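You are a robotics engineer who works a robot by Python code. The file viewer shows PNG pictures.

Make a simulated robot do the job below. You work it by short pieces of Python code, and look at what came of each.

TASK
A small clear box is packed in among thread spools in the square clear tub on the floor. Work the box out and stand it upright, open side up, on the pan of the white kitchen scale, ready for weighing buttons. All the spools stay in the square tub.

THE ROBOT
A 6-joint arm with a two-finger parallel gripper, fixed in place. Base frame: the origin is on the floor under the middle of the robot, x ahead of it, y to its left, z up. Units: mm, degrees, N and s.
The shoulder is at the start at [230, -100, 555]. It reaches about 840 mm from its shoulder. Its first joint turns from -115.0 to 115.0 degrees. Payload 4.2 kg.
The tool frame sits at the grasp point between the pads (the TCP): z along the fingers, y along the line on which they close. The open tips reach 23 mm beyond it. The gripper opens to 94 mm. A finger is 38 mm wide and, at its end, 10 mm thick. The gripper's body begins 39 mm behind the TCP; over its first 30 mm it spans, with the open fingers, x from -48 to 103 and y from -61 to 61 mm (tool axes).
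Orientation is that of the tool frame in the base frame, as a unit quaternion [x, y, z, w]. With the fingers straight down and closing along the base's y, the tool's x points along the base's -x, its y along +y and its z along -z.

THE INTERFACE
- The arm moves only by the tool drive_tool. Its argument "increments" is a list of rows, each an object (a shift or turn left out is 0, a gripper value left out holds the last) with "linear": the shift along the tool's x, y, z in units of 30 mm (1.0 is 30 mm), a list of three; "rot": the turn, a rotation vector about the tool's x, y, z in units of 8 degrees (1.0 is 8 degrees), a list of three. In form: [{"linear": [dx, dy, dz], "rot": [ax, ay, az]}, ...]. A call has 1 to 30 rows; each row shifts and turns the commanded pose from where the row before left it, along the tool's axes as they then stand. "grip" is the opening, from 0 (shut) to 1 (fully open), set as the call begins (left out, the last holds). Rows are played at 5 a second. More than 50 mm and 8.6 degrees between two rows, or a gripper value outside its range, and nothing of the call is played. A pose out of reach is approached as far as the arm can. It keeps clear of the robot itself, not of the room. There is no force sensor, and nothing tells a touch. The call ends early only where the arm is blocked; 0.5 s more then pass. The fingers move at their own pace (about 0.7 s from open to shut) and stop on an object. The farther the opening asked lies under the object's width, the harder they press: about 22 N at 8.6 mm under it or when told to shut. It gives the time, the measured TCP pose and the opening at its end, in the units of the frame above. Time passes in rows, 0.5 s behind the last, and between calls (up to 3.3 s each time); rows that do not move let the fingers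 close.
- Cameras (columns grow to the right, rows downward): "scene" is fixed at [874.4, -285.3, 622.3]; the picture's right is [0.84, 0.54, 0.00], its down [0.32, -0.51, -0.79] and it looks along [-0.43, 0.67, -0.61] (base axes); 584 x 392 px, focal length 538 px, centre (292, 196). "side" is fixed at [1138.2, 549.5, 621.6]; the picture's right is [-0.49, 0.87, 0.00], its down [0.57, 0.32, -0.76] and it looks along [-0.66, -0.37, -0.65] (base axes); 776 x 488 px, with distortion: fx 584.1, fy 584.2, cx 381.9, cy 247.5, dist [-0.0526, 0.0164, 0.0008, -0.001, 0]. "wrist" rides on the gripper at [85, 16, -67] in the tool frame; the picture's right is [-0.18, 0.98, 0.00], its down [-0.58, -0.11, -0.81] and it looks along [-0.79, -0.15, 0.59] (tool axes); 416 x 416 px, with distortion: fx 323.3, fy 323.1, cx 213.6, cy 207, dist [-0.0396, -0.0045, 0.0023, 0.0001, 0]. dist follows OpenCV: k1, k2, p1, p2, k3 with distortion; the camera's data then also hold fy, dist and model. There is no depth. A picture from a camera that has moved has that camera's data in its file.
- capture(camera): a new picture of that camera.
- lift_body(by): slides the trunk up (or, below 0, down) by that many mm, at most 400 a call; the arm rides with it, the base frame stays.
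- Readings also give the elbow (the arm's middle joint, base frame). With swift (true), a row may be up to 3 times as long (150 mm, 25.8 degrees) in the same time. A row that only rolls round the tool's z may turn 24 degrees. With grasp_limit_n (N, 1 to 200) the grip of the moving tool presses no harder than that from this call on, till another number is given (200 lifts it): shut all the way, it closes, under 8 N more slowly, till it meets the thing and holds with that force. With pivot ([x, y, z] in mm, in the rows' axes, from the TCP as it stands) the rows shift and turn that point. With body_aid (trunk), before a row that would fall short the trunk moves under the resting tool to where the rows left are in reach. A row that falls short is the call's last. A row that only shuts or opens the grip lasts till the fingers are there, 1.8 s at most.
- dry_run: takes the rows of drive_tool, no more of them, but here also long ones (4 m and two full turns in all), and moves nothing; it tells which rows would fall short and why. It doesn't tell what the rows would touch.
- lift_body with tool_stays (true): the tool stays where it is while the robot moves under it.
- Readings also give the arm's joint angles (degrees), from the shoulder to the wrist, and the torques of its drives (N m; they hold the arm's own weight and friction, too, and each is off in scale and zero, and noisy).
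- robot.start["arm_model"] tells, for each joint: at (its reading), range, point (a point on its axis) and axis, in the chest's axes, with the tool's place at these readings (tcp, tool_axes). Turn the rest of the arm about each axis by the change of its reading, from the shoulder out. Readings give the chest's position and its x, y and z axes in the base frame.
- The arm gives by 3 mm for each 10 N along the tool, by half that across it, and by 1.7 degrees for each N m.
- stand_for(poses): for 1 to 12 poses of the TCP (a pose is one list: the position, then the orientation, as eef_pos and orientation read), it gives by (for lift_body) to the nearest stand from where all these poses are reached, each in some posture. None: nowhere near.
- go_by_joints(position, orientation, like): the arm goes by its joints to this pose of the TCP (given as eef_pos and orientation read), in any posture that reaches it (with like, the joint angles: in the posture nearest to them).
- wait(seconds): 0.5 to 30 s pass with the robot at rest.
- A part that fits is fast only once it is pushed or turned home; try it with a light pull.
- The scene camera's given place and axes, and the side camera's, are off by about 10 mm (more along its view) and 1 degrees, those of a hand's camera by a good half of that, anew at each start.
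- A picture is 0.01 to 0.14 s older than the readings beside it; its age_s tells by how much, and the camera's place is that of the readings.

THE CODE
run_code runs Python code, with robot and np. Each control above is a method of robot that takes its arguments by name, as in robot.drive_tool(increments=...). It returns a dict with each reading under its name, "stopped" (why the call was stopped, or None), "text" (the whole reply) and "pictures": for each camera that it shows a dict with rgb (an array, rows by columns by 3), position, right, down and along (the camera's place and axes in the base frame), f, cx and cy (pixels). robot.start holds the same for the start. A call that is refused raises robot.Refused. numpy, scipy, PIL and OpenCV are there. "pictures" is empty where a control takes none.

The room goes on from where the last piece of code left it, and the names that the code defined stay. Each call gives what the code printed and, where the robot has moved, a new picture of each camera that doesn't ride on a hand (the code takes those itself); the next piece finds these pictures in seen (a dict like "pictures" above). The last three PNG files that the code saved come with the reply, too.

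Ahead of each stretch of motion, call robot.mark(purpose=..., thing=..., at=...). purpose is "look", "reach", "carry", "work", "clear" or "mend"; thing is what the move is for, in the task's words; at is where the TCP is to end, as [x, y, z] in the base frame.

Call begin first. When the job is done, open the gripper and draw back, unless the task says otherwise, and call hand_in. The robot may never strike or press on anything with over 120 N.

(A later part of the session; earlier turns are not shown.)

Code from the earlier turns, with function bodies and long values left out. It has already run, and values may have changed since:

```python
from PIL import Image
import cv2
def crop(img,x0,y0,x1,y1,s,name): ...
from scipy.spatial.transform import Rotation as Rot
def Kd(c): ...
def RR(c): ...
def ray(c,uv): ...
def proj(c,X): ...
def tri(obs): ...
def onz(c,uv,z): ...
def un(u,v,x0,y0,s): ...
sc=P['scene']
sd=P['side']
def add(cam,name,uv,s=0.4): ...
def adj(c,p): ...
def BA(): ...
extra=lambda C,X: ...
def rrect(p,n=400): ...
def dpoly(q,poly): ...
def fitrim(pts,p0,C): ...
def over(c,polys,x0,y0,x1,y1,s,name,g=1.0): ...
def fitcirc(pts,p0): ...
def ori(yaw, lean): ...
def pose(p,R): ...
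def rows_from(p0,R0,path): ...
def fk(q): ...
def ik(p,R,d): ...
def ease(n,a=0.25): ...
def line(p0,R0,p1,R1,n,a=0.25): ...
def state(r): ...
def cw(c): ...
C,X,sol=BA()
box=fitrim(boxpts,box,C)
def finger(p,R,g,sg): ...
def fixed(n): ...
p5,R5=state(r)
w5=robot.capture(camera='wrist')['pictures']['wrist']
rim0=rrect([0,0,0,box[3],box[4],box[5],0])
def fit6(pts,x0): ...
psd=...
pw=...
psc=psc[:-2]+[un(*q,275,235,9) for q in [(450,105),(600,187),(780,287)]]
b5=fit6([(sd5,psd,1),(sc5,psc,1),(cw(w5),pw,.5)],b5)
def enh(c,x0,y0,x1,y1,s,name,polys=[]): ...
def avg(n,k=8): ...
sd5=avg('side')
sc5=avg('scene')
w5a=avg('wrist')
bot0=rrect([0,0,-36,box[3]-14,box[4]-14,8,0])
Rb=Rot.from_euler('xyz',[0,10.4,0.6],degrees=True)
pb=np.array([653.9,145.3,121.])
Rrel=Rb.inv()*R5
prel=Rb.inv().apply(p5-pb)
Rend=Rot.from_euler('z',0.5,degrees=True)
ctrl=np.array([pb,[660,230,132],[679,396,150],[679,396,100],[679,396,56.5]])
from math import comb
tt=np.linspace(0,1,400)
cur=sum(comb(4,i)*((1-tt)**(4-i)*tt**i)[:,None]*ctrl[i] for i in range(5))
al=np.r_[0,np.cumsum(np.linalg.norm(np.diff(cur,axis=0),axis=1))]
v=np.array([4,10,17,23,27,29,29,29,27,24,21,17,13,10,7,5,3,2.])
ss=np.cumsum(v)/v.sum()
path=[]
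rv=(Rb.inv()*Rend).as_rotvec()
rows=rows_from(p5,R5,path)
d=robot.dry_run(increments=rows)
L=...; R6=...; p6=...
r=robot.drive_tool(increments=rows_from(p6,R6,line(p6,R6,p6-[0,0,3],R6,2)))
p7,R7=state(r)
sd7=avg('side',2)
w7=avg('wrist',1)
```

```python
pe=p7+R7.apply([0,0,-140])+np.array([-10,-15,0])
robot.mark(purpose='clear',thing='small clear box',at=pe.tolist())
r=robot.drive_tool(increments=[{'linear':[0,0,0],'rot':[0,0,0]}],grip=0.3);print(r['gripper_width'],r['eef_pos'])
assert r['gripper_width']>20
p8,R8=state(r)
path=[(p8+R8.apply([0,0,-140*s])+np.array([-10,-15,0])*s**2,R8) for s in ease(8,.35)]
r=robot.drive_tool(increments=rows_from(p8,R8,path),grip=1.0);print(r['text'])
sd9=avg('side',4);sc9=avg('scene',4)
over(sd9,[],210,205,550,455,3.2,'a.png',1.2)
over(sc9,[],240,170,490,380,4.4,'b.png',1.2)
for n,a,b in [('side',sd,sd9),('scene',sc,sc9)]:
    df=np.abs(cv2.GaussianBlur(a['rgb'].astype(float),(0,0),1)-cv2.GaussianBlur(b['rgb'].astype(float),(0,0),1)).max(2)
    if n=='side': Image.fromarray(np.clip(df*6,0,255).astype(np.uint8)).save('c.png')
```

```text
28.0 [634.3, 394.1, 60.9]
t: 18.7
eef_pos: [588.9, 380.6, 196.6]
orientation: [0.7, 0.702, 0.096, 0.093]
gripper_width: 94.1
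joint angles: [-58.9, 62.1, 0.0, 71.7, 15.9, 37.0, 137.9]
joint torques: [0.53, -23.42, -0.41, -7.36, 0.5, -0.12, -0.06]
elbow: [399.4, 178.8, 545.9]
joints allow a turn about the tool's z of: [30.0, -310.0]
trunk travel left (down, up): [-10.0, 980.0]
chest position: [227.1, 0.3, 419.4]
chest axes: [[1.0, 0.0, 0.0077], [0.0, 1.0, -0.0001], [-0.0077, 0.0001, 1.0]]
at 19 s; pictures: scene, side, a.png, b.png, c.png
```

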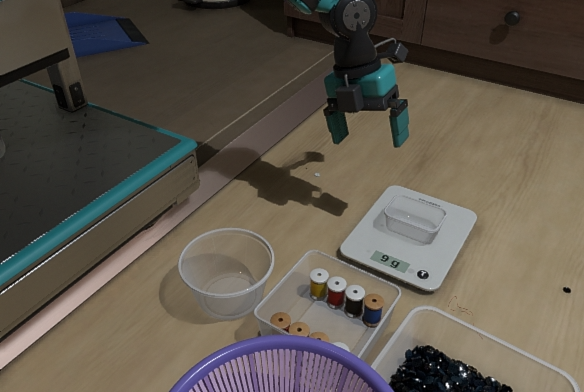

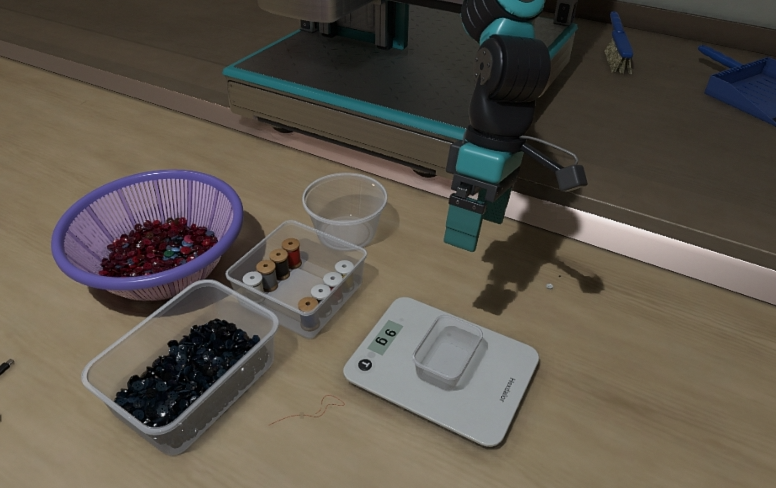

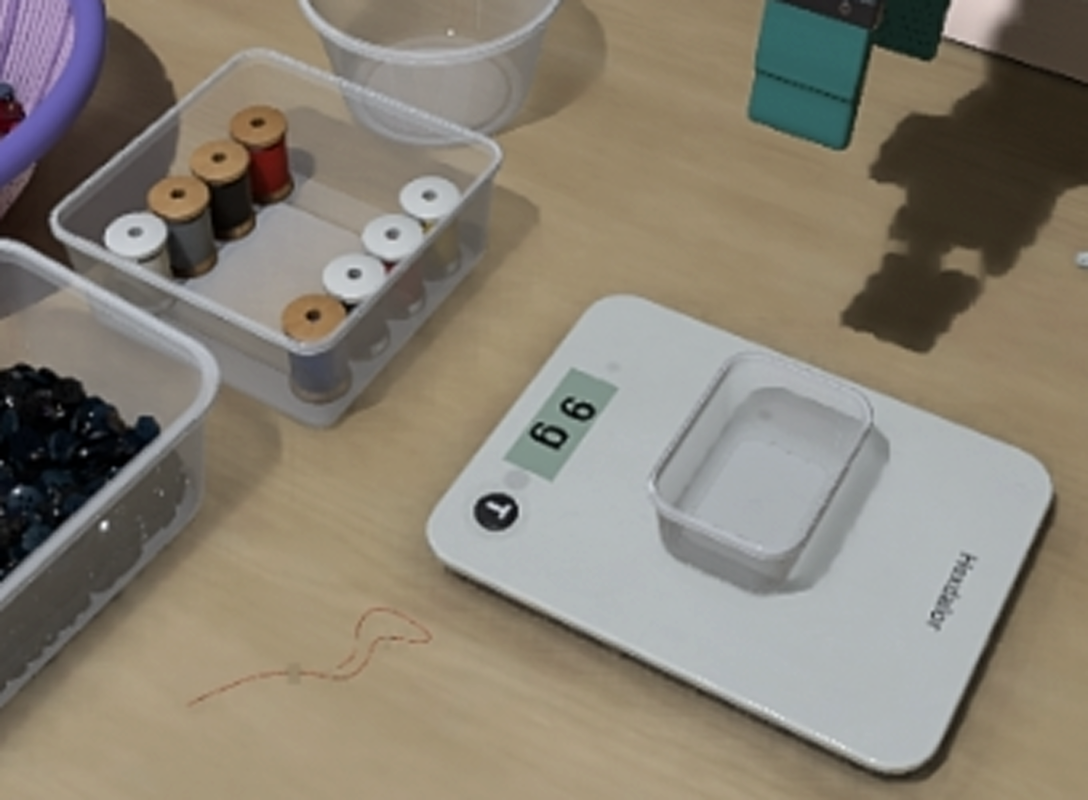

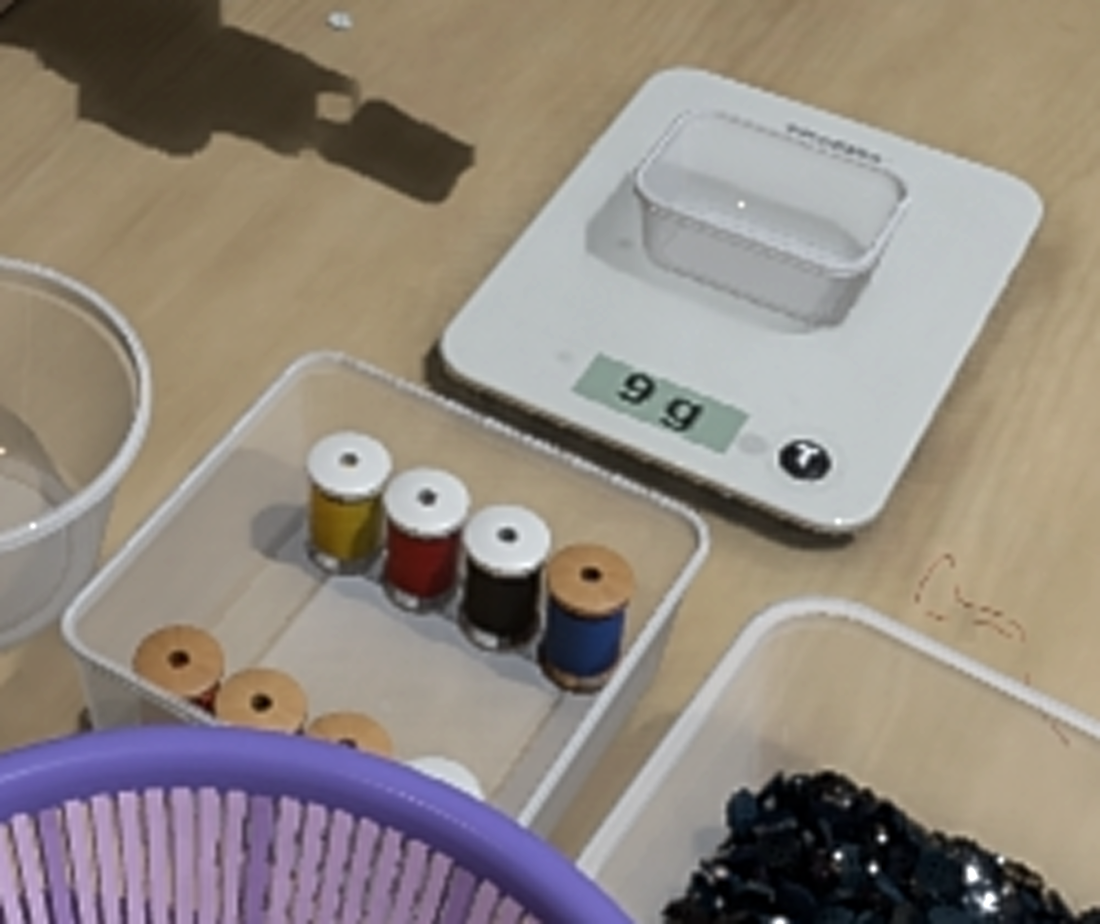

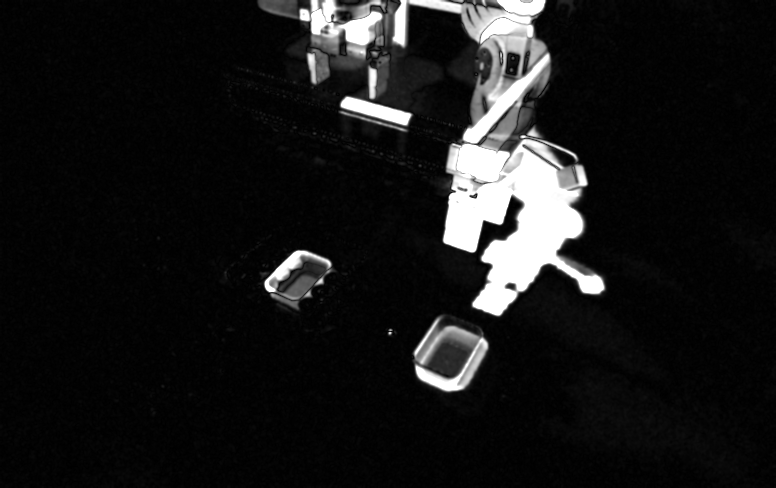

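Request:
hand_in()

```text
Handed in.
```

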